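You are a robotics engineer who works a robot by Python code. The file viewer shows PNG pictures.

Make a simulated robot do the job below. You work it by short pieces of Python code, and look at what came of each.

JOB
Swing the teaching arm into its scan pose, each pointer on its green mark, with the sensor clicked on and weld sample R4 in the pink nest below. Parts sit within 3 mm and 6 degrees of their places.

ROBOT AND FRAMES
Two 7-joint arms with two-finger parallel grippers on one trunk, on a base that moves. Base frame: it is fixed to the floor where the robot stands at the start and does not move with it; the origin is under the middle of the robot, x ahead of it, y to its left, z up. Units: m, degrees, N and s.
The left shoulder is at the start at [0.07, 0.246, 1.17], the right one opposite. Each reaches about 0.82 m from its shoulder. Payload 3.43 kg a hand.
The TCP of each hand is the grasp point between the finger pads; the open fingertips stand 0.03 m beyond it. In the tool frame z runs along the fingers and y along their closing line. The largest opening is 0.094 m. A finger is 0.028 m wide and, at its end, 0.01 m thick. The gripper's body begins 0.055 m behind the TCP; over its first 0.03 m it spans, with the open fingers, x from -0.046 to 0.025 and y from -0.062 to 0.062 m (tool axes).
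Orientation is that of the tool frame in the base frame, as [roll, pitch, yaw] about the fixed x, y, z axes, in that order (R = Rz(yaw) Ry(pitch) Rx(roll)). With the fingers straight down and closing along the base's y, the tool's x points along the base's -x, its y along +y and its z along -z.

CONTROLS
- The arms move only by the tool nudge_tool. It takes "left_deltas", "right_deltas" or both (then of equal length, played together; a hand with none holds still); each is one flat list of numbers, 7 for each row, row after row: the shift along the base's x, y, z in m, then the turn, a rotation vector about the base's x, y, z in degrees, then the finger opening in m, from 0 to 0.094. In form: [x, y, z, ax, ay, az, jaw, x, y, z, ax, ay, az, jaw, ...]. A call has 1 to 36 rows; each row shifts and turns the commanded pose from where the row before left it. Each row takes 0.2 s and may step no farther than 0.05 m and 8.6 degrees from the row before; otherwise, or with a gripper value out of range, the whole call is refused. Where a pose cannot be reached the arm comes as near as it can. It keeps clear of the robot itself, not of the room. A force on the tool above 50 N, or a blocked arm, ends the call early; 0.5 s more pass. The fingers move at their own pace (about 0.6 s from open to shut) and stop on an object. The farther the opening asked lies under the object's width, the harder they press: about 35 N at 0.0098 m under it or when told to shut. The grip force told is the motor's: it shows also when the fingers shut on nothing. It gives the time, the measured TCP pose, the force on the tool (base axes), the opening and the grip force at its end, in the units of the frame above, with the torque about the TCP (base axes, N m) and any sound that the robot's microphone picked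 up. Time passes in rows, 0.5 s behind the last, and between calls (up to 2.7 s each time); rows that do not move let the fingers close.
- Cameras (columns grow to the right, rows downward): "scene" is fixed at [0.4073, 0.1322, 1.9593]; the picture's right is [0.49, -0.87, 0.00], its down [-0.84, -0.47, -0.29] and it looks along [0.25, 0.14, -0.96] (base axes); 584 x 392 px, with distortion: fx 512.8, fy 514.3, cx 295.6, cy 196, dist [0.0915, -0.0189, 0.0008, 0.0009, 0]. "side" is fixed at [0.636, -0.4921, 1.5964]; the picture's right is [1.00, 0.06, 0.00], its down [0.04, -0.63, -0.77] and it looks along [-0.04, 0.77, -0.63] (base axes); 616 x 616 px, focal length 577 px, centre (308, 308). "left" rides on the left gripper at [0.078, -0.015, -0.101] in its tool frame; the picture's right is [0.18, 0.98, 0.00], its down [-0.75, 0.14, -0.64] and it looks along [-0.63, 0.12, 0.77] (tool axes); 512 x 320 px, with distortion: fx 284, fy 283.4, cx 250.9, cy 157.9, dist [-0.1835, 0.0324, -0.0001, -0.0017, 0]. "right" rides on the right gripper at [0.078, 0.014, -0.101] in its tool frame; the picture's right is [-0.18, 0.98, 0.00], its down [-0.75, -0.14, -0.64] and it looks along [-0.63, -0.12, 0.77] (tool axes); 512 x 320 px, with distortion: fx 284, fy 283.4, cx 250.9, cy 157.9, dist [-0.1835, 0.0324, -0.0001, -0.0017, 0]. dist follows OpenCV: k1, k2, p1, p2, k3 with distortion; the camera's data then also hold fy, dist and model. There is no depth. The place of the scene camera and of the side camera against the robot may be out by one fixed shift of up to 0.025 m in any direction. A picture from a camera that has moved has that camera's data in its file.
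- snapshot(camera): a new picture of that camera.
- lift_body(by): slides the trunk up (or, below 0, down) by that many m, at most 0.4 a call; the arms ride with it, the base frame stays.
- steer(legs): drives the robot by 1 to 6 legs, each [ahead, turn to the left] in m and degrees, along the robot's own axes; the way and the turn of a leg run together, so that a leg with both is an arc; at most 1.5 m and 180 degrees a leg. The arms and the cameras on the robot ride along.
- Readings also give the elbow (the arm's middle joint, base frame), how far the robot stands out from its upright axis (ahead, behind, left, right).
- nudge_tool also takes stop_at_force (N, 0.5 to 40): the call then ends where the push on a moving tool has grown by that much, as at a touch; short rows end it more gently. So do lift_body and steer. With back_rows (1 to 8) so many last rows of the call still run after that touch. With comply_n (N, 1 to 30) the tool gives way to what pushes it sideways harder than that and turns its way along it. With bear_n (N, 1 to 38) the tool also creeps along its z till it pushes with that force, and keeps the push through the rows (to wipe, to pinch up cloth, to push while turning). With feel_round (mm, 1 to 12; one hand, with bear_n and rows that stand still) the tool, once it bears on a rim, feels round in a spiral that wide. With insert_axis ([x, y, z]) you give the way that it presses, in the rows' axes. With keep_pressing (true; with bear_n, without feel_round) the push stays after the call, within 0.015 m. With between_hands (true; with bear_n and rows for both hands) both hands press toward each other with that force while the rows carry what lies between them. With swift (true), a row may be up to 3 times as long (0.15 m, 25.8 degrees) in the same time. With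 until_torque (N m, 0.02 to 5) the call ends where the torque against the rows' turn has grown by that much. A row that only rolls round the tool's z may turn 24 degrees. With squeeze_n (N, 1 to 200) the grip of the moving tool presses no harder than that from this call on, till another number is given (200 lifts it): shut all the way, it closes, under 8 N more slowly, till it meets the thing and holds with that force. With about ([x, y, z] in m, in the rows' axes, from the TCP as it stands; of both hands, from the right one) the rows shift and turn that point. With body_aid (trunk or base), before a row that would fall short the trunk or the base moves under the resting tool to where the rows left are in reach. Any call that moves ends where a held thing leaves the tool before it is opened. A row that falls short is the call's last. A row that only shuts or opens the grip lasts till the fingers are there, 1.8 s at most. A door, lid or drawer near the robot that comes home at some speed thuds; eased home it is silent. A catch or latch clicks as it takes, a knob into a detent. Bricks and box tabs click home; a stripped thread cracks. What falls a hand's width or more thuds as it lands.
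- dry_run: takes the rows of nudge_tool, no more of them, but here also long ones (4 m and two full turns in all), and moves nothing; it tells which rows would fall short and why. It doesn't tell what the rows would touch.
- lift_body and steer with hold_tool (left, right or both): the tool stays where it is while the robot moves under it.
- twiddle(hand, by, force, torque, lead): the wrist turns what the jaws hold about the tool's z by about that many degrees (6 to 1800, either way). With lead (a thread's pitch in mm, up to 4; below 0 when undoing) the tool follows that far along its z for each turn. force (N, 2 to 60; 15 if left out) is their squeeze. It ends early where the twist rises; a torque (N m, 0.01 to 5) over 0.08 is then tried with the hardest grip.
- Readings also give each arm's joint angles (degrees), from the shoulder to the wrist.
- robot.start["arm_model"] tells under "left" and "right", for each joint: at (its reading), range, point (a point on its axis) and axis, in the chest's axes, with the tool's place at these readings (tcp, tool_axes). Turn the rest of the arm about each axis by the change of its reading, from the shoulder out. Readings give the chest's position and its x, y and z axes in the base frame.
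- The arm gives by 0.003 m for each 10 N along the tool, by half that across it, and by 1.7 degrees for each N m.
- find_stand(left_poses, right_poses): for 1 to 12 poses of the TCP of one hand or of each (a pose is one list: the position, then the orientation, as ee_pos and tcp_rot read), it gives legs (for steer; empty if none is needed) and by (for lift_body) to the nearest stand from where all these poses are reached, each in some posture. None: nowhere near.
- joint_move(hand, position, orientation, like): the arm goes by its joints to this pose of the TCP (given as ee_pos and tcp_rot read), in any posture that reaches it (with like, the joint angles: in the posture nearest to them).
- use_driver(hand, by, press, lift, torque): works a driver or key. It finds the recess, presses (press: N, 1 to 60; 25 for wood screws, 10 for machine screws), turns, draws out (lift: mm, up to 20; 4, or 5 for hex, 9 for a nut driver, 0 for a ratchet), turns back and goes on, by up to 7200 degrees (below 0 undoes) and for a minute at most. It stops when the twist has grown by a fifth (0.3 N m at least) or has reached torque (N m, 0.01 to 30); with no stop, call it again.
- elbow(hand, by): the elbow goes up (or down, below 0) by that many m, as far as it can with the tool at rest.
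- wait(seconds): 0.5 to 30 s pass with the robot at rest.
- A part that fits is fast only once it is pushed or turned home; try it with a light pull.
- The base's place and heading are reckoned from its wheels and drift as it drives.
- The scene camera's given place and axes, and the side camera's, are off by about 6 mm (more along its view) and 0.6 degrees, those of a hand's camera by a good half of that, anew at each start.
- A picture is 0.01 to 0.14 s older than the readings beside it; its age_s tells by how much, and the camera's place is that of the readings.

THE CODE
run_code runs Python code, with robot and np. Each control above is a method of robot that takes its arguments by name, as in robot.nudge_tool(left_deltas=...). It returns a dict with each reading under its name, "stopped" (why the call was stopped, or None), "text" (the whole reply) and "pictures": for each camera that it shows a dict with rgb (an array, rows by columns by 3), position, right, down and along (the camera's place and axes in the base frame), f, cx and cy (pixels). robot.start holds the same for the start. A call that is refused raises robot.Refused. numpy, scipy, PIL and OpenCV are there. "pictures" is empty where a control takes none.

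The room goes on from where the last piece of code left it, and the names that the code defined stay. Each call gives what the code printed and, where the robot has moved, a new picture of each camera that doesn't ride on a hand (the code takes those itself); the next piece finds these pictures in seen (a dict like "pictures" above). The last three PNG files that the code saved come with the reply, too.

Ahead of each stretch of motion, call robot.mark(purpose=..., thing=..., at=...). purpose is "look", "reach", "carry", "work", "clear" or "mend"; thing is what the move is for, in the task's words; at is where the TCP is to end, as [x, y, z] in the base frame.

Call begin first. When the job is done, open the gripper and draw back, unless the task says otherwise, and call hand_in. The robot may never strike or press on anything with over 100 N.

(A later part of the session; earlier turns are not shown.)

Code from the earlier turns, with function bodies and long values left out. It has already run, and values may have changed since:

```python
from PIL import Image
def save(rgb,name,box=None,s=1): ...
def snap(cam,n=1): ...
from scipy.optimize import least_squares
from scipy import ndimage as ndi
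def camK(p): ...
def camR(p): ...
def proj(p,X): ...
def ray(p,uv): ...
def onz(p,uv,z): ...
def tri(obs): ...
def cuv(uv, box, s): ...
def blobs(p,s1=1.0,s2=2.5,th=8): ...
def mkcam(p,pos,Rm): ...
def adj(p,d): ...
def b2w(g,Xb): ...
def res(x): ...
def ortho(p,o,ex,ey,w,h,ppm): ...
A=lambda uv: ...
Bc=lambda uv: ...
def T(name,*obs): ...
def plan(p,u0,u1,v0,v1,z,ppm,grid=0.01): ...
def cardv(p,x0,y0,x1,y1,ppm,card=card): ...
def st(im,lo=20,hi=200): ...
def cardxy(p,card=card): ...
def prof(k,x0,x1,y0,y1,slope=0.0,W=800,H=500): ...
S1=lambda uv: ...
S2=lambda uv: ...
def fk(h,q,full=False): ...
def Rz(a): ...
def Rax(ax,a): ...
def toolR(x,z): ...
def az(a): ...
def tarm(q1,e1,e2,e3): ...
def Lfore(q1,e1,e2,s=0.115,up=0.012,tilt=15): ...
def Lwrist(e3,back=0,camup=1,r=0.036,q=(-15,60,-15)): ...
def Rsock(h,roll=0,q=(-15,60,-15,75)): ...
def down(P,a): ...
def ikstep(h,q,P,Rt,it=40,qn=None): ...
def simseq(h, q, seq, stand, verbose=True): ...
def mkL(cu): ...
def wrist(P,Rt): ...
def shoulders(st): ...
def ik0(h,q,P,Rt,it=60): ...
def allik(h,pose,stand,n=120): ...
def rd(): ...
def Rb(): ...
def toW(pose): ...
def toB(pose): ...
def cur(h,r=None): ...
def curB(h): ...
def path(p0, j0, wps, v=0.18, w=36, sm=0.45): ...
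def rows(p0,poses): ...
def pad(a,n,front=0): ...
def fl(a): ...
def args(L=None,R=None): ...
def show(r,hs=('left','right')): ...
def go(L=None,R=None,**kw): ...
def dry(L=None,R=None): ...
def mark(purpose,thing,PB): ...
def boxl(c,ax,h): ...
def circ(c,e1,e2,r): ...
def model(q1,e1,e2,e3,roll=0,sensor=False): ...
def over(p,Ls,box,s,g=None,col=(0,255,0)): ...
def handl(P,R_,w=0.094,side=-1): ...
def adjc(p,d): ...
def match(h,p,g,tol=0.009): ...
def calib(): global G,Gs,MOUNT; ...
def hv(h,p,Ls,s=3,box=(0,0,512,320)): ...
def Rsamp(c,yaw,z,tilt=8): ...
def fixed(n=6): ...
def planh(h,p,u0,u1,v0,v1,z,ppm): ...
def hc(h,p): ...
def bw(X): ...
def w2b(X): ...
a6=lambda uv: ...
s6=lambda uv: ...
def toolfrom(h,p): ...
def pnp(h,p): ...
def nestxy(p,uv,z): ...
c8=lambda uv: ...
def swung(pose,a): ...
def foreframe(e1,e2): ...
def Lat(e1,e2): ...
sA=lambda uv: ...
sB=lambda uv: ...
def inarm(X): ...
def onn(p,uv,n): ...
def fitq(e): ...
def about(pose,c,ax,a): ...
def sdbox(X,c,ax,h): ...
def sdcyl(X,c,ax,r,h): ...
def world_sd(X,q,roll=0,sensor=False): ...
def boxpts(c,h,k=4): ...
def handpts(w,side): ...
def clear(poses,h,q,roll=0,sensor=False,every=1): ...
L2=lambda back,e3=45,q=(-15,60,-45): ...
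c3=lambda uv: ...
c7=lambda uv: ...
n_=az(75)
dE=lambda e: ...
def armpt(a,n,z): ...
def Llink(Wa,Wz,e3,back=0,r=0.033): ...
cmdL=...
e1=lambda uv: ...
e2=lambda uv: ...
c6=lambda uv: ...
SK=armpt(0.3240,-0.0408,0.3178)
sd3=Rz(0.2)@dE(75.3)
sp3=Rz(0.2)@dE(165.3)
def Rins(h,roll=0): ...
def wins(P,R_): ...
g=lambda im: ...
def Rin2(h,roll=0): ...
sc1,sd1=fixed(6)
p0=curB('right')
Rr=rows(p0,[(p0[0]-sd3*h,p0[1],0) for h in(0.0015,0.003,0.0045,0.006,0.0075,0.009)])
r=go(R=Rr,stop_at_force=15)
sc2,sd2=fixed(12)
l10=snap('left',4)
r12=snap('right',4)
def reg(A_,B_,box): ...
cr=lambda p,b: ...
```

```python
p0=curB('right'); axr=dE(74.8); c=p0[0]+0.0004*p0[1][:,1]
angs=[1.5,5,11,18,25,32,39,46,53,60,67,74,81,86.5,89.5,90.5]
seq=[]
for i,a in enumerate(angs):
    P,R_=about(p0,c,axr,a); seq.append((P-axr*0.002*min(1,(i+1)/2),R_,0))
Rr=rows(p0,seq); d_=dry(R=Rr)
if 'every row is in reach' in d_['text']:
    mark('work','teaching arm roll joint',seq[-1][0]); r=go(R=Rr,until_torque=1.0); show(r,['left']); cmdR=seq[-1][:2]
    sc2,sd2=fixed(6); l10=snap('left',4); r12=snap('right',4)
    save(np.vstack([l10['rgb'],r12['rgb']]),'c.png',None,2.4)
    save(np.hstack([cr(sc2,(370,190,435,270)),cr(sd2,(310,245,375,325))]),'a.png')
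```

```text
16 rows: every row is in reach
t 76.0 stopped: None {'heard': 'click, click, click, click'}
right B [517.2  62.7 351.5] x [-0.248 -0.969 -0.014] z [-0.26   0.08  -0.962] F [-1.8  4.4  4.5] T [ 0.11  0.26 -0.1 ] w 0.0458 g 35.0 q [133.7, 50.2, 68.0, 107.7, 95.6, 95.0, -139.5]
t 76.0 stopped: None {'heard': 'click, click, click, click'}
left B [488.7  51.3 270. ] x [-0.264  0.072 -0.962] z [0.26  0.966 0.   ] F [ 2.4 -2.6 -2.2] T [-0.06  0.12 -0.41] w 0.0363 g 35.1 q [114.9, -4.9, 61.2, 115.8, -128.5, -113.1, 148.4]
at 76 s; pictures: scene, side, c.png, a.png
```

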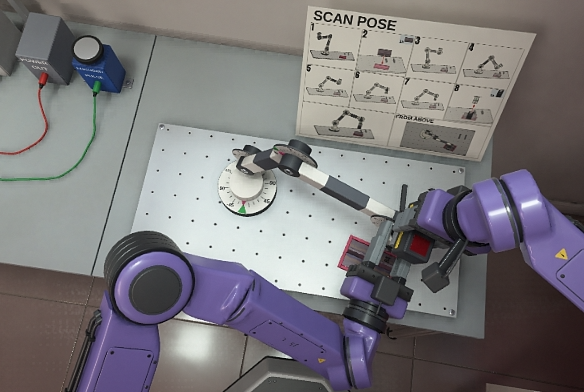

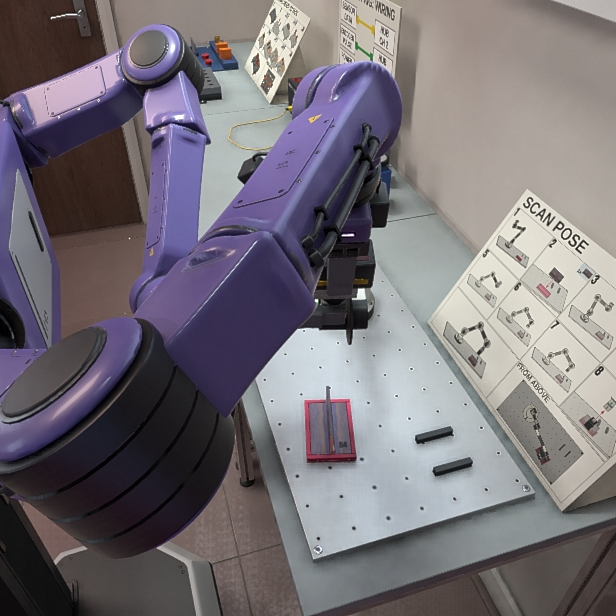

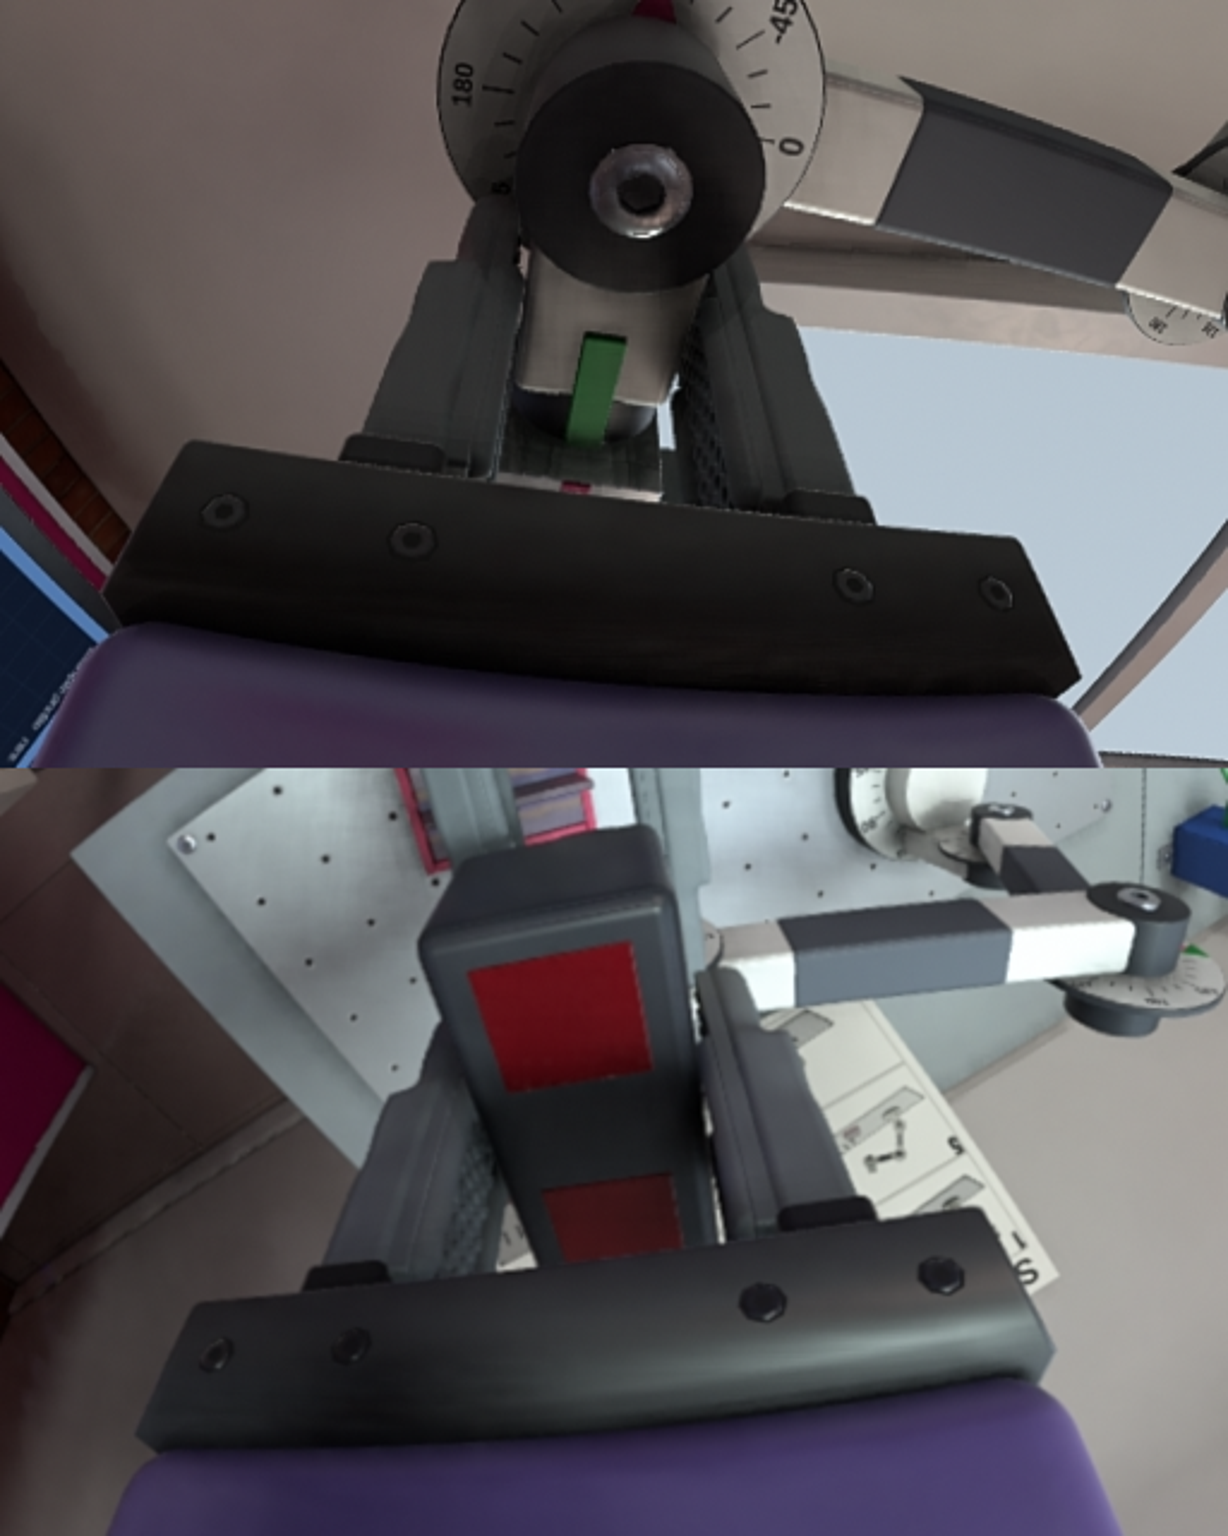

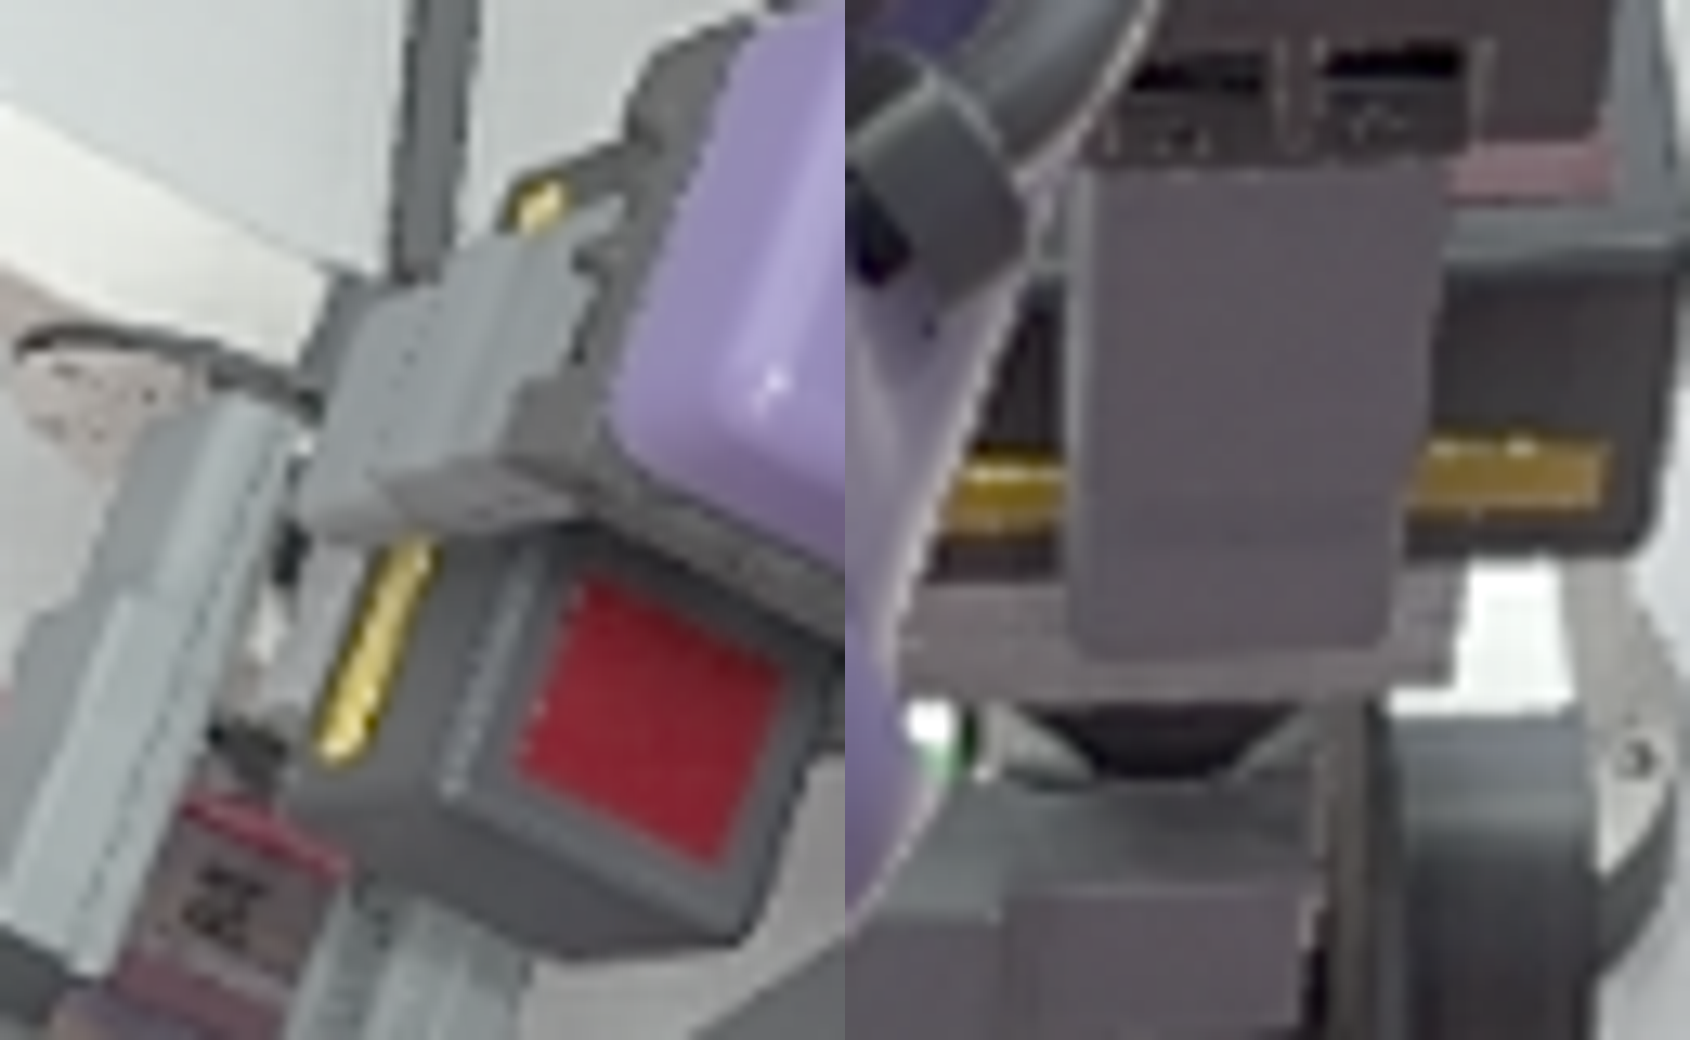

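```python
r12a=r12; sdA_=sd2
mark('mend','sensor',cmdR[0])
tg=(cmdR[0]+[-0.0005,0.0014,0]+axr*0.0018,Rax([0.1,0.26,0],0.2)@cmdR[1])
seq=[(cmdR[0]+(tg[0]-cmdR[0])*0.5,cmdR[1],0),tg+(0,)]+[(tg[0]+axr*h,tg[1],0) for h in(0.0006,0.0012,0.0015,0.0015,0.0015,0.0015)]
r=go(R=rows(cmdR,seq)); show(r,['left']); cmdR=seq[-1][:2]
sc2,sd2=fixed(8); r12=snap('right',4)
for nm,box in [('sensor',(355,275,373,290)),('socket',(317,295,328,303)),('disk',(345,328,360,346))]: print(nm,reg(sdA_['rgb'],sd2['rgb'],box))
print('forearm in right camera',reg(r12a['rgb'],r12['rgb'],(320,55,350,105)))
```

```text
t 77.6 stopped: None {}
right B [517.7  63.3 351.6] x [-0.248 -0.969 -0.014] z [-0.256  0.079 -0.964] F [-3.   2.6 -2.7] T [ 0.16  0.1  -0.11] w 0.0458 g 34.9 q [133.9, 49.9, 67.8, 107.5, 95.5, 95.4, -139.7]
t 77.6 stopped: None {}
left B [491.5  51.7 270.9] x [-0.265  0.071 -0.962] z [0.258 0.966 0.   ] F [ 4.8 -2.7 -1.7] T [-0.07  0.13 -0.4 ] w 0.0363 g 34.4 q [114.9, -4.9, 61.2, 115.8, -128.5, -113.0, 148.4]
sensor [ 0.69 -0.04]
socket [ 0.32 -0.  ]
disk [0.61 0.16]
forearm in right camera [ 0.93 -0.01]
at 78 s; pictures: scene, side
```

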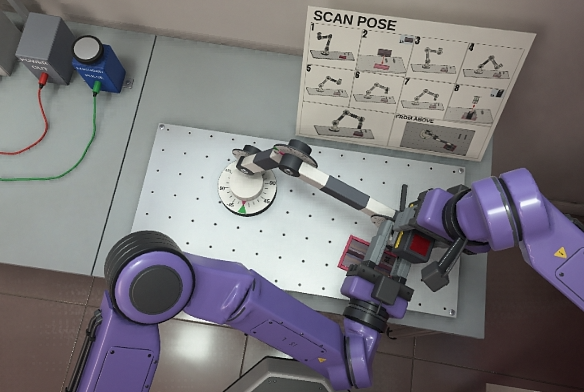

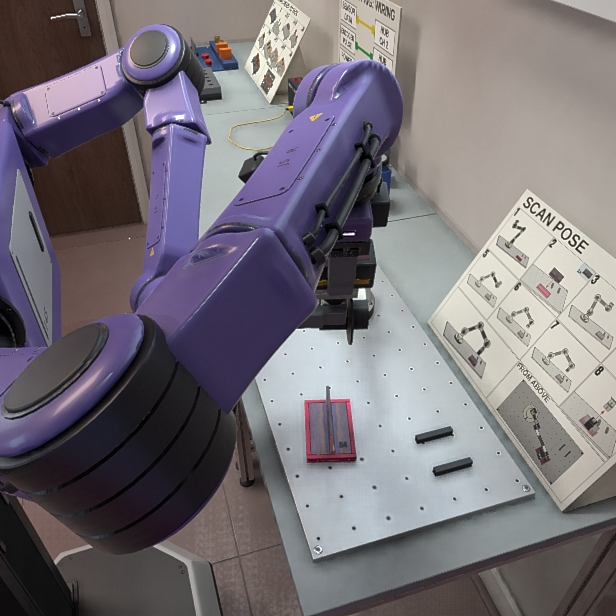

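```python
r12a=r12; sdA_=sd2
lat=np.array([-0.0011,0.0012,0.0003]); lat-=axr*(lat@axr)
seq=[(cmdR[0]+lat*f_+axr*h,cmdR[1],0) for f_,h in[(0.5,0.0003),(1,0.0007),(1,0.001),(1,0.001),(1,0.001),(1,0.001),(1,0.001)]]
r=go(R=rows(cmdR,seq)); show(r,['left']); cmdR=seq[-1][:2]
Fb=Rb().T@r['right_contact_force']; print('axial',Fb@axr,'lat',Fb-axr*(Fb@axr))
sc2,sd2=fixed(8); r12=snap('right',4)
for nm,box in [('sensor',(355,275,373,290)),('socket',(317,295,328,303)),('disk',(345,328,360,346))]: print(nm,reg(sdA_['rgb'],sd2['rgb'],box))
print('forearm in right camera',reg(r12a['rgb'],r12['rgb'],(320,55,350,105)))
```

```text
t 79.7 stopped: None {}
right B [517.3  64.5 352.5] x [-0.248 -0.969 -0.009] z [-0.25   0.073 -0.965] F [ 1.3 -0.  -0.6] T [-0.04 -0.06  0.01] w 0.0458 g 35.3 q [133.9, 49.2, 67.8, 106.7, 95.6, 95.9, -140.1]
t 79.7 stopped: None {}
left B [491.7  52.2 271. ] x [-0.265  0.071 -0.962] z [0.258 0.966 0.   ] F [ 2.4 -0.8 -1.1] T [0.08 0.07 0.09] w 0.0363 g 35.1 q [114.9, -4.9, 61.2, 115.7, -128.5, -112.9, 148.4]
axial -0.25611507408112316 lat [ 1.3291 -0.0573 -0.3528]
sensor [ 0.46 -1.39]
socket [ 0.55 -0.01]
disk [ 0.36 -0.1 ]
forearm in right camera [-0.93 -0.33]
at 80 s; pictures: scene, side
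```

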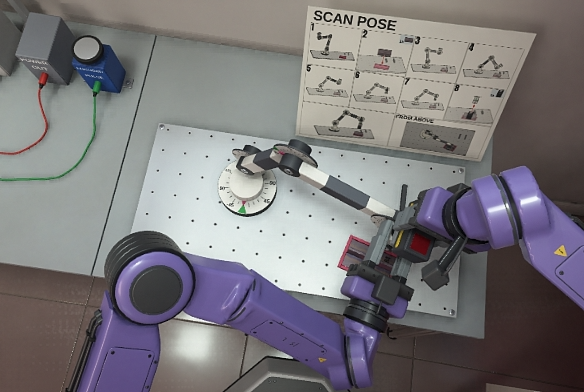

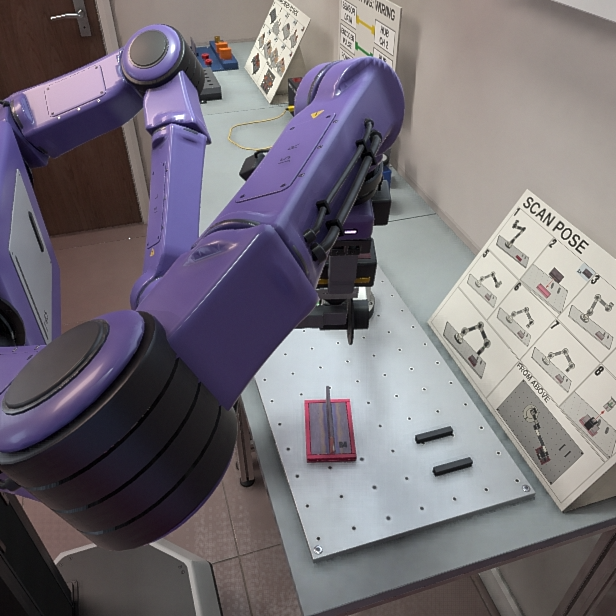

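```python
mark('mend','sensor',cmdR[0]-axr*0.0025)
base=(cmdR[0]+[0.0004,0,0],cmdR[1])
hs=[0.002,0.004,0.004,0.0025,0.0005,-0.0015,-0.0035,-0.0055,-0.007,-0.0085,-0.010]
r=go(R=rows(cmdR,[(base[0]+axr*h,base[1],0) for h in hs]),stop_at_force=16); show(r,['left'])
sdB_=sd2; sc2,sd2=fixed(8)
for nm,box in [('sensor',(355,275,373,290)),('socket',(317,295,328,303)),('disk',(345,328,360,346))]: print(nm,reg(sdA_['rgb'],sd2['rgb'],box))
```

```text
t 82.7 stopped: stopped in row 11 (right hand): the force on the tool changed by as much as was asked; the commanded pose now lies on the row's line, as far along as the tool got {}
right B [515.8  64.5 352.8] x [-0.249 -0.968 -0.012] z [-0.257  0.078 -0.963] F [ 3.6 -0.7 -1.6] T [-0.07 -0.06 -0.05] w 0.0458 g 34.8 q [133.6, 49.6, 67.9, 107.0, 95.6, 95.2, -139.7]
t 82.7 stopped: stopped in row 11 (right hand): the force on the tool changed by as much as was asked; the commanded pose now lies on the row's line, as far along as the tool got {}
left B [491.7  52.2 270.8] x [-0.263  0.071 -0.962] z [0.258 0.966 0.   ] F [ 1.2 -0.6 -1.6] T [ 0.05  0.03 -0.35] w 0.0362 g 35.0 q [114.8, -4.9, 61.2, 115.6, -128.5, -113.0, 148.5]
sensor [ 0.54 -0.45]
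socket [0.74 0.26]
disk [0.43 0.05]
at 83 s; pictures: scene, side
```

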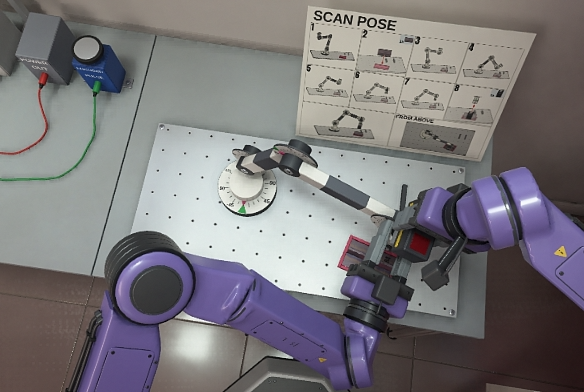

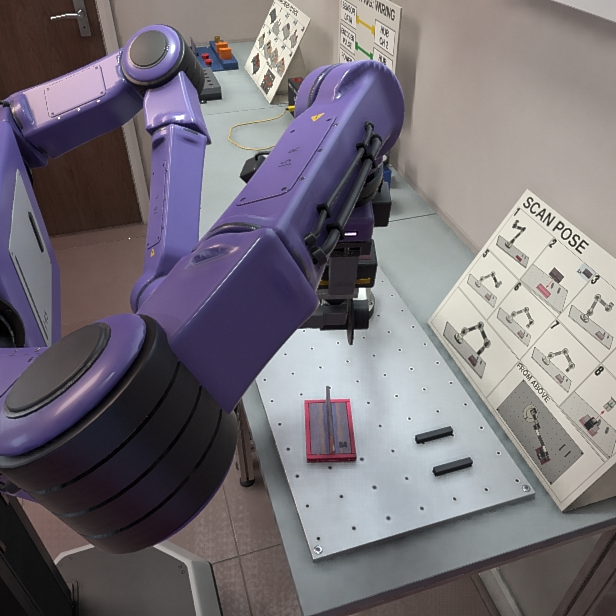

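```python
p0=curB('right'); mark('mend','sensor',p0[0]-axr*0.001)
lat=np.array([0.0013,-0.0002,0]); lat-=axr*(lat@axr)
hs=[0.001,0.0025,0.004,0.0055,0.007,0.008,0.009,0.010,0.011]
Rr=rows(p0,[(p0[0]+lat-axr*h,p0[1],0) for h in hs])
Lr=rows(cmdL,[(cmdL[0]+axr*h,cmdL[1],0) for h in(0,0.0005,0.001,0.0015,0.002,0.0025,0.003,0.003,0.003)])
r=go(Lr,Rr,stop_at_force=25); print(r['text'][-300:])
sdB_=sd2; sc2,sd2=fixed(8)
for nm,box in [('sensor',(355,275,373,290)),('socket',(317,295,328,303)),('disk',(345,328,360,346))]: print(nm,reg(sdA_['rgb'],sd2['rgb'],box))
```

```text
t 84.7 stopped: None {}
left B [491.4  51.8 270.6] x [-0.263  0.071 -0.962] z [ 0.261  0.965 -0.   ] F [ -0.9  -0.7 -14.9] T [ 0.06 -0.03  0.  ] w 0.0362 g 34.9 q [114.9, -4.8, 61.1, 115.7, -128.6, -112.8, 148.5]
right B [515.9  64.  352.4] x [-0.253 -0.967 -0.012] z [-0.262  0.081 -0.962] F [ 7.1 -2.6 20.7] T [-0.1   0.11 -0.03] w 0.0458 g 34.8 q [133.4, 49.7, 68.0, 107.1, 95.7, 94.8, -139.4]
about the tool's z of: [310.0, -30.0]
trunk travel left (down, up): [-0.812, 0.028]
robot x, y, heading: [0.1495, 0.0296, 22.0]
stands out: [0.508, 0.272, 0.309, 0.526]
chest position: [0.1466, 0.0261, 1.2326]
chest axes: [[0.9271, 0.3749, 0.0008], [-0.3749, 0.9271, 0.0015], [-0.0002, -0.0017, 1.0]]
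sensor [ 0.27 -0.19]
socket [ 0.38 -0.07]
disk [0.12 0.18]
at 85 s; pictures: scene, side
```

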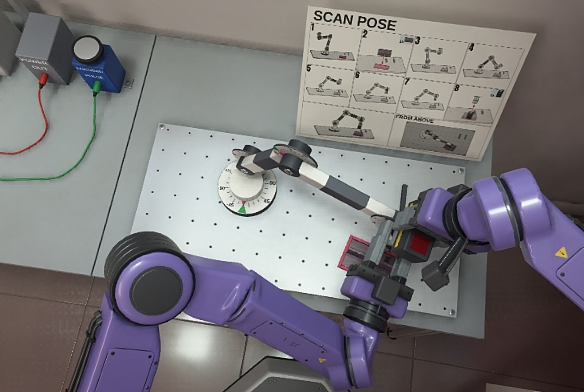

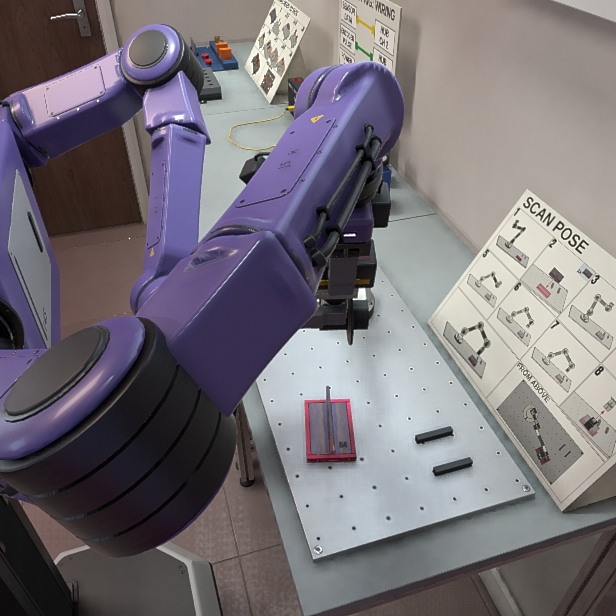

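```python
cmdR=(p0[0]+lat-axr*0.011,p0[1]); cmdL=(cmdL[0]+axr*0.003,cmdL[1])
hs=[0.003,0.006,0.009,0.011,0.012,0.0128,0.0128,0.0128,0.0128,0.0128]
seq=[(cmdR[0]+axr*h,cmdR[1],0) for h in hs]
r=go(R=rows(cmdR,seq)); show(r,['left']); cmdR=seq[-1][:2]
Fb=Rb().T@r['right_contact_force']; print('axial',Fb@axr,'lat',Fb-axr*(Fb@axr))
sdC_=sd2; sc2,sd2=fixed(8)
for nm,box in [('sensor',(355,275,373,290)),('socket',(317,295,328,303)),('disk',(345,328,360,346))]: print(nm,reg(sdA_['rgb'],sd2['rgb'],box))
save(np.hstack([cr(p,(335,265,378,315)) for p in(sdA_,sdC_,sd2)]),'a.png')
```

```text
t 86.7 stopped: None {}
right B [517.2  65.3 352.6] x [-0.249 -0.968 -0.005] z [-0.256  0.071 -0.964] F [-0.3 -0.1  0.4] T [ 0.02  0.05 -0.01] w 0.0458 g 35.1 q [133.8, 49.6, 67.9, 106.7, 95.7, 95.7, -140.0]
t 86.7 stopped: None {}
left B [490.4  52.6 272.2] x [-0.258  0.068 -0.964] z [0.254 0.967 0.   ] F [  2.9  -2.2 -11.6] T [-0.08 -0.13  0.1 ] w 0.0362 g 35.0 q [114.8, -4.9, 61.6, 115.5, -128.1, -113.2, 148.6]
axial 0.32899598723141965 lat [-0.3402 -0.0961  0.0825]
sensor [ 1.3  -0.88]
socket [ 2.33 -0.36]
disk [ 1.31 -0.55]
at 87 s; pictures: scene, side, a.png
```

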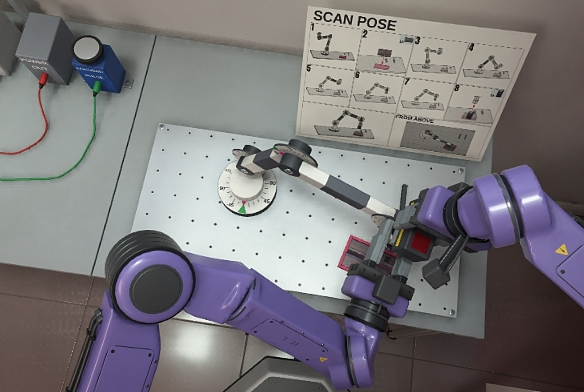

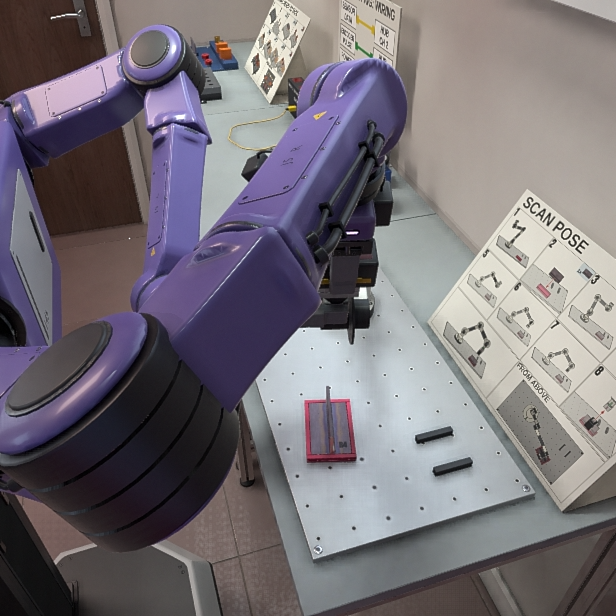

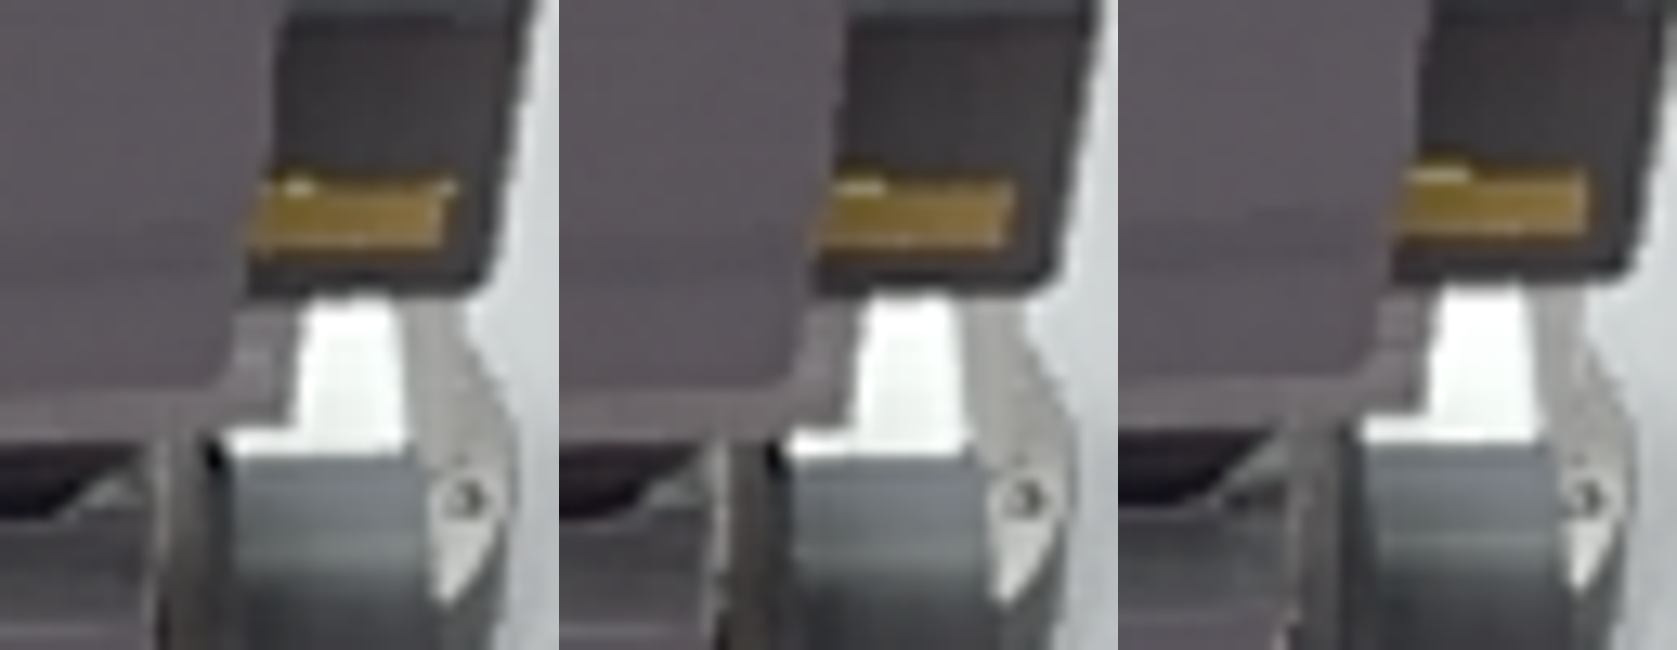

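```python
sdD_=sd2
seq=[(cmdR[0]+axr*h,cmdR[1],0) for h in[0.0008,0.0016,0.0025,0.0025,0.0025,0.0025,0.0025]]
r=go(R=rows(cmdR,seq)); show(r,['left']); cmdR=seq[-1][:2]
Fb=Rb().T@r['right_contact_force']; print('axial',Fb@axr,'lat',Fb-axr*(Fb@axr))
sc2,sd2=fixed(8)
for nm,box in [('sensor',(355,275,373,290)),('socket',(317,295,328,303)),('disk',(345,328,360,346))]: print(nm,reg(sdD_['rgb'],sd2['rgb'],box))
```

```text
t 88.2 stopped: None {}
right B [517.8  67.  355.3] x [-0.249 -0.968 -0.005] z [-0.256  0.071 -0.964] F [-2.4 -0.1 -1.7] T [ 0.04  0.1  -0.05] w 0.0458 g 35.0 q [134.0, 49.5, 67.9, 106.5, 95.8, 96.0, -140.3]
t 88.2 stopped: None {}
left B [489.3  53.  273.2] x [-0.257  0.072 -0.964] z [0.257 0.967 0.003] F [ 5.1  0.8 -9.7] T [-0.17  0.02 -0.34] w 0.0366 g 35.3 q [114.9, -4.8, 61.5, 115.6, -128.5, -113.0, 148.5]
axial -2.236495390528489 lat [-1.8091 -0.235   0.4583]
sensor [ 0.26 -1.49]
socket [-0.18 -1.32]
disk [ 0.23 -0.45]
at 88 s; pictures: scene, side
```

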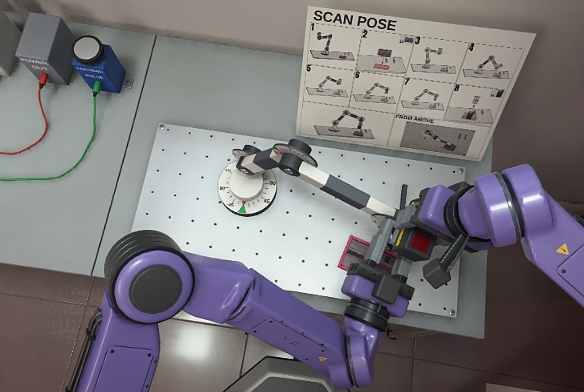

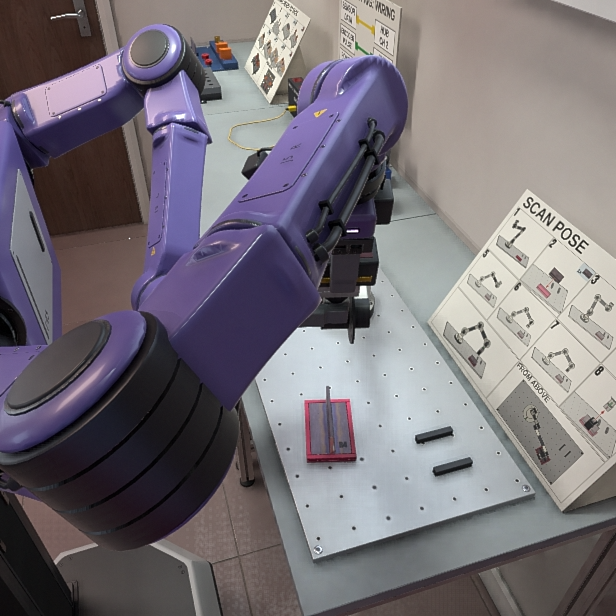

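```python
axr=dE(75.1)
seat=(cmdR[0]-axr*0.002+np.array([-0.0005,0,0]),cmdR[1])
seq=[(seat[0]+axr*h,seat[1],0) for h in[0.004,0.008,0.013,0.018,0.023,0.027,0.029]]
mark('mend','sensor',seq[-1][0])
r=go(R=rows(cmdR,seq)); show(r,['left']); cmdR=seq[-1][:2]
sc2,sd2=fixed(10); l11=snap('left',3); r13=snap('right',3)
save(np.hstack([cr(dict(sc2),(370,190,435,270)),cr(sd2,(312,240,382,320))]),'a.png')
save(np.vstack([l11['rgb'],r13['rgb']]),'c.png',None,2.2)
```

```text
t 90.2 stopped: None {}
right B [522.8  63.8 382.5] x [-0.251 -0.968 -0.007] z [-0.254  0.073 -0.965] F [-0.2 -1.1 -1.3] T [ 0.   -0.05  0.01] w 0.0458 g 35.4 q [136.5, 49.2, 68.4, 104.2, 96.3, 100.2, -143.2]
t 90.2 stopped: None {}
left B [489.1  52.6 273.6] x [-0.257  0.072 -0.964] z [0.26  0.966 0.002] F [ 3.3 -0.6 -5.5] T [-0.   -0.12  0.09] w 0.0366 g 34.7 q [115.0, -4.7, 61.5, 115.7, -128.5, -112.8, 148.5]
at 90 s; pictures: scene, side, a.png, c.png
```

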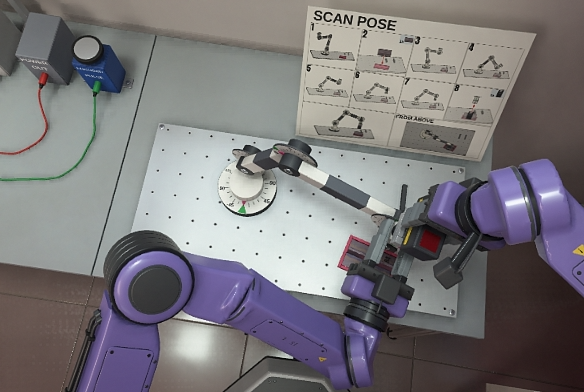

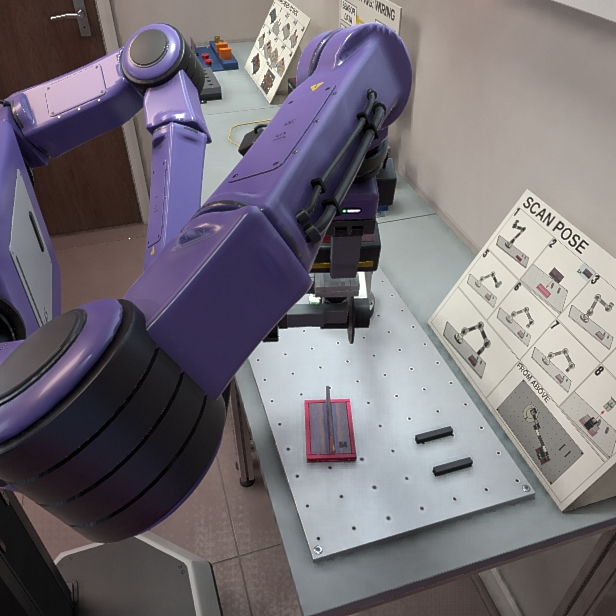

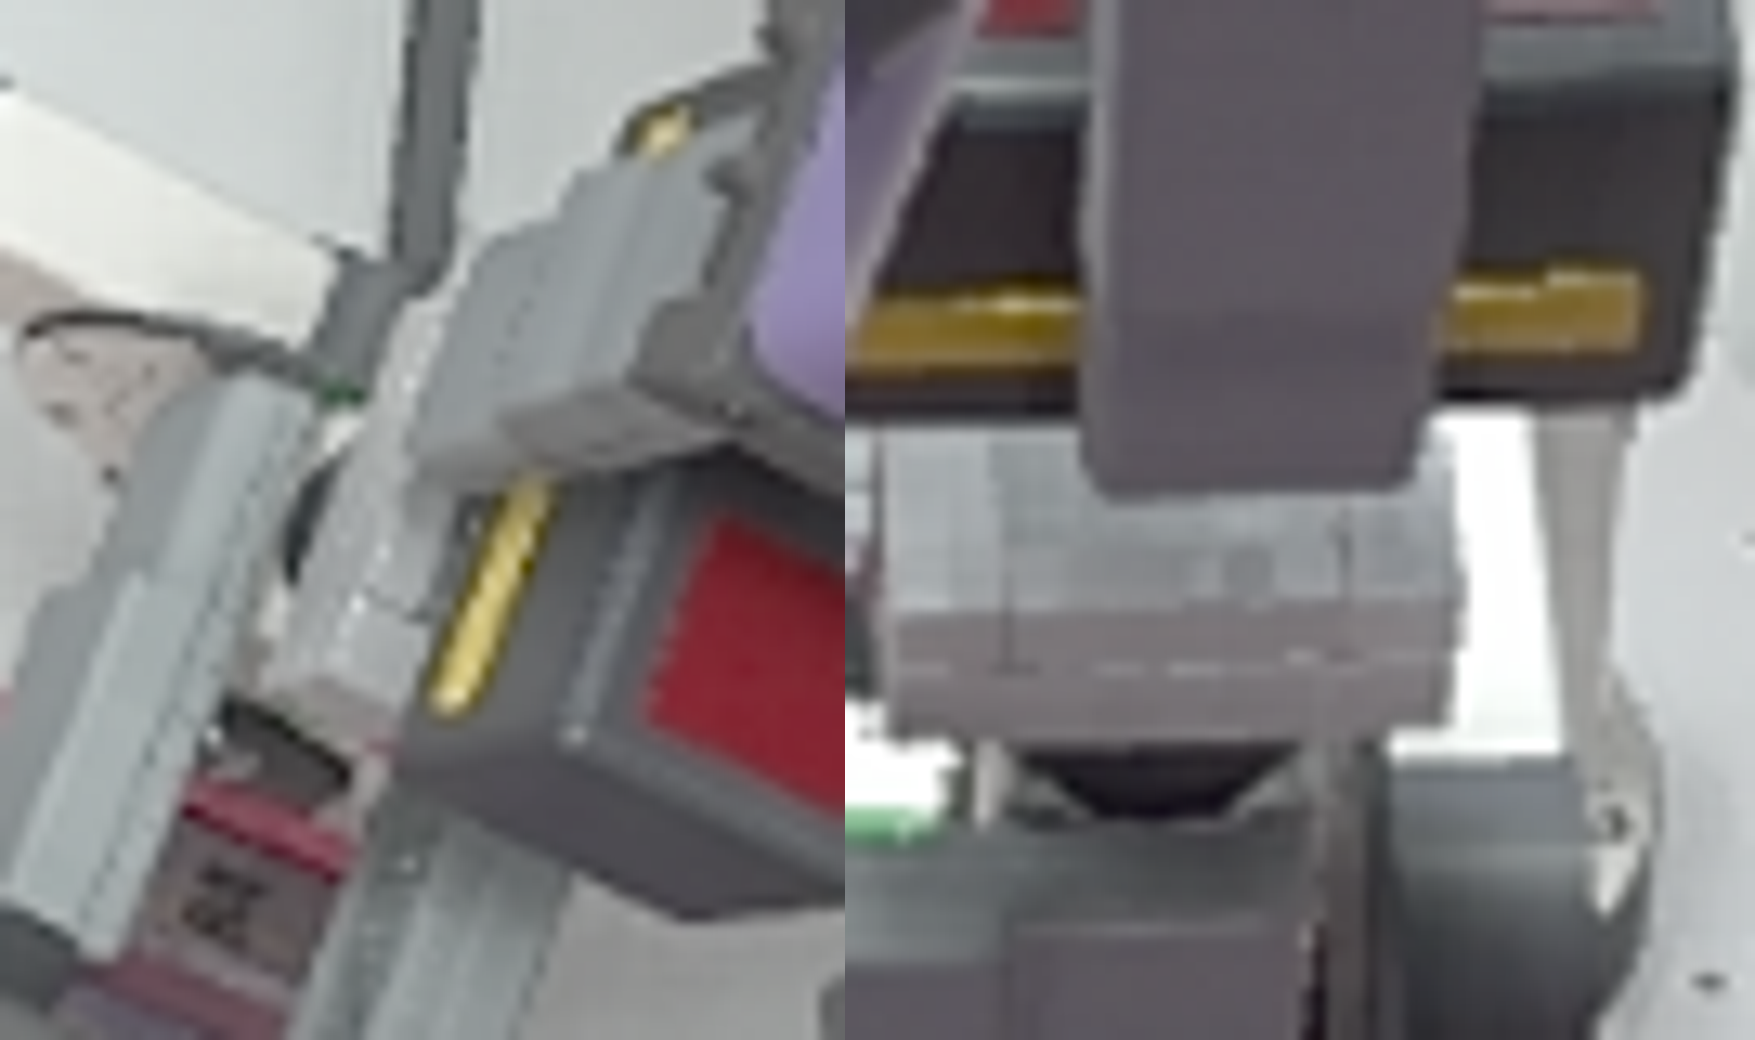

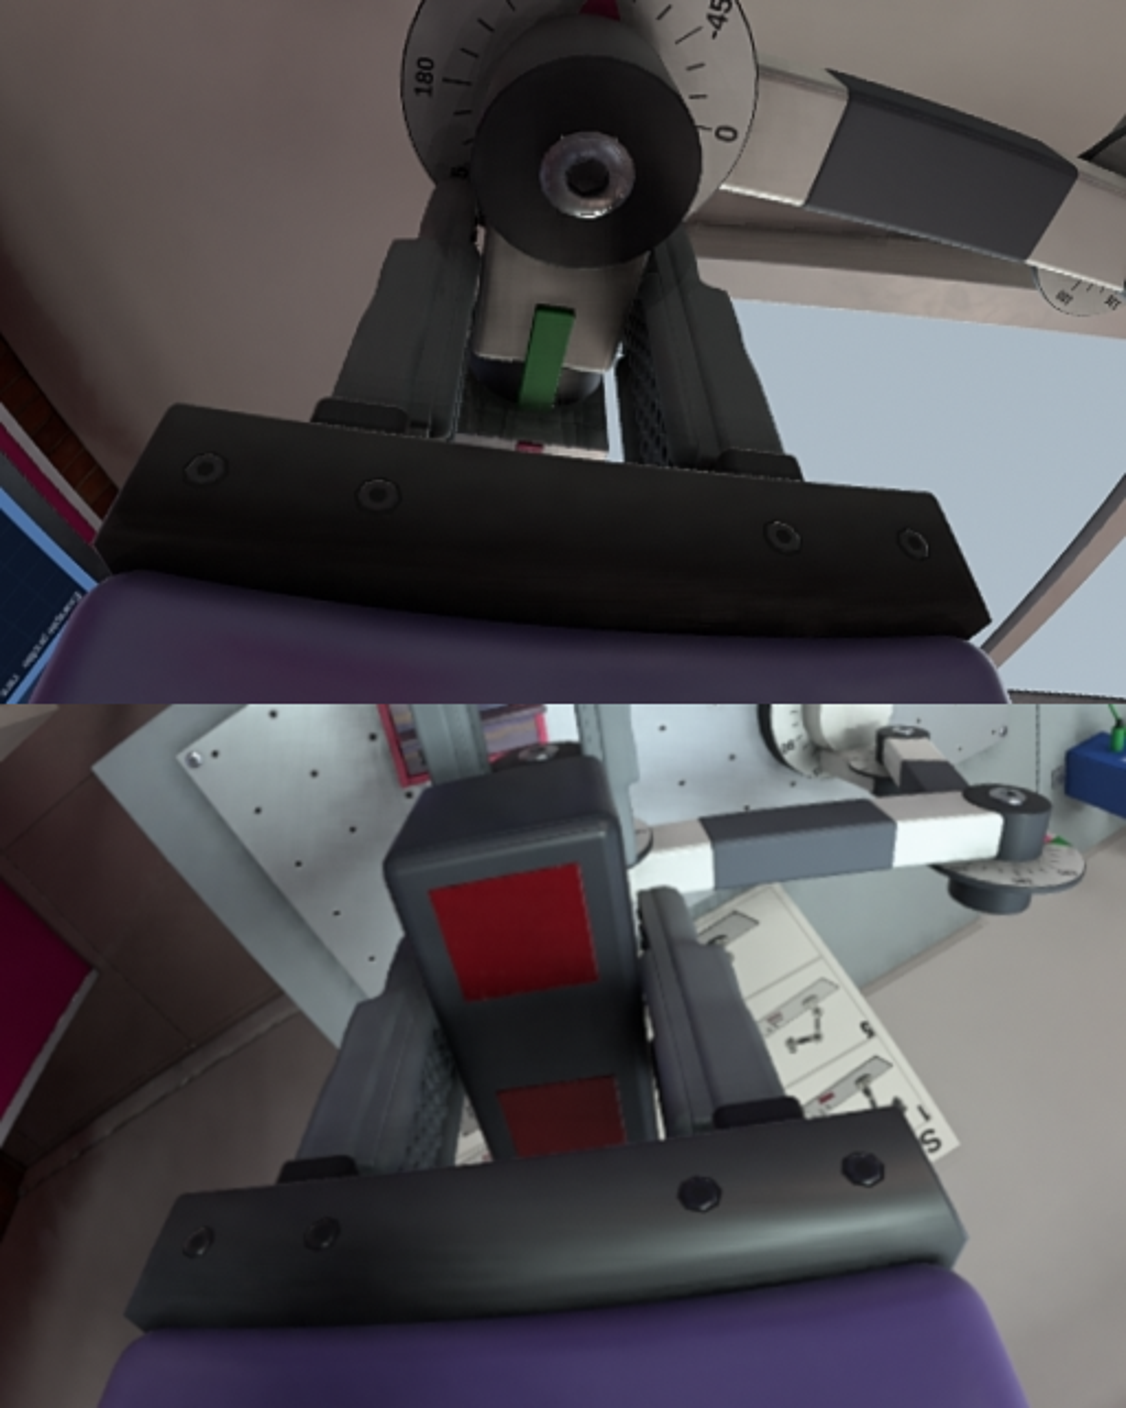

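```python
hs=[0.026,0.021,0.016,0.012,0.0095,0.007,0.0045,0.002,-0.0005,-0.003,-0.0055,-0.008,-0.010]
mark('mend','sensor',seat[0])
r=go(R=rows(cmdR,[(seat[0]+axr*h,seat[1],0) for h in hs]),stop_at_force=18); show(r,['left'])
sc2,sd2=fixed(8)
for nm,box in [('sensor',(355,275,373,290)),('disk',(345,328,360,346)),('hub',(358,304,374,330))]: print(nm,reg(sdA_['rgb'],sd2['rgb'],box))
save(np.hstack([cr(p,(335,265,378,315)) for p in(sdA_,sd2)]),'a.png')
```

```text
t 93.6 stopped: stopped in row 13 (right hand): the force on the tool changed by as much as was asked; the commanded pose now lies on the row's line, as far along as the tool got {'heard': 'snap'}
right B [516.6  64.4 353.1] x [-0.251 -0.968 -0.012] z [-0.257  0.079 -0.963] F [ 1.7 -1.2  0.1] T [ 0.12  0.15 -0.02] w 0.0458 g 35.4 q [133.7, 49.7, 68.0, 107.0, 95.7, 95.2, -139.7]
t 93.6 stopped: stopped in row 13 (right hand): the force on the tool changed by as much as was asked; the commanded pose now lies on the row's line, as far along as the tool got {'heard': 'snap'}
left B [490.   50.9 270.8] x [-0.264  0.072 -0.962] z [0.258 0.966 0.001] F [ 2.   0.4 -2.9] T [-0.11  0.03 -0.09] w 0.0366 g 34.9 q [115.0, -4.8, 61.3, 115.7, -128.5, -112.8, 148.4]
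sensor [ 0.56 -0.85]
disk [ 0.64 -0.49]
hub [ 0.41 -0.4 ]
at 94 s; pictures: scene, side, a.png
```

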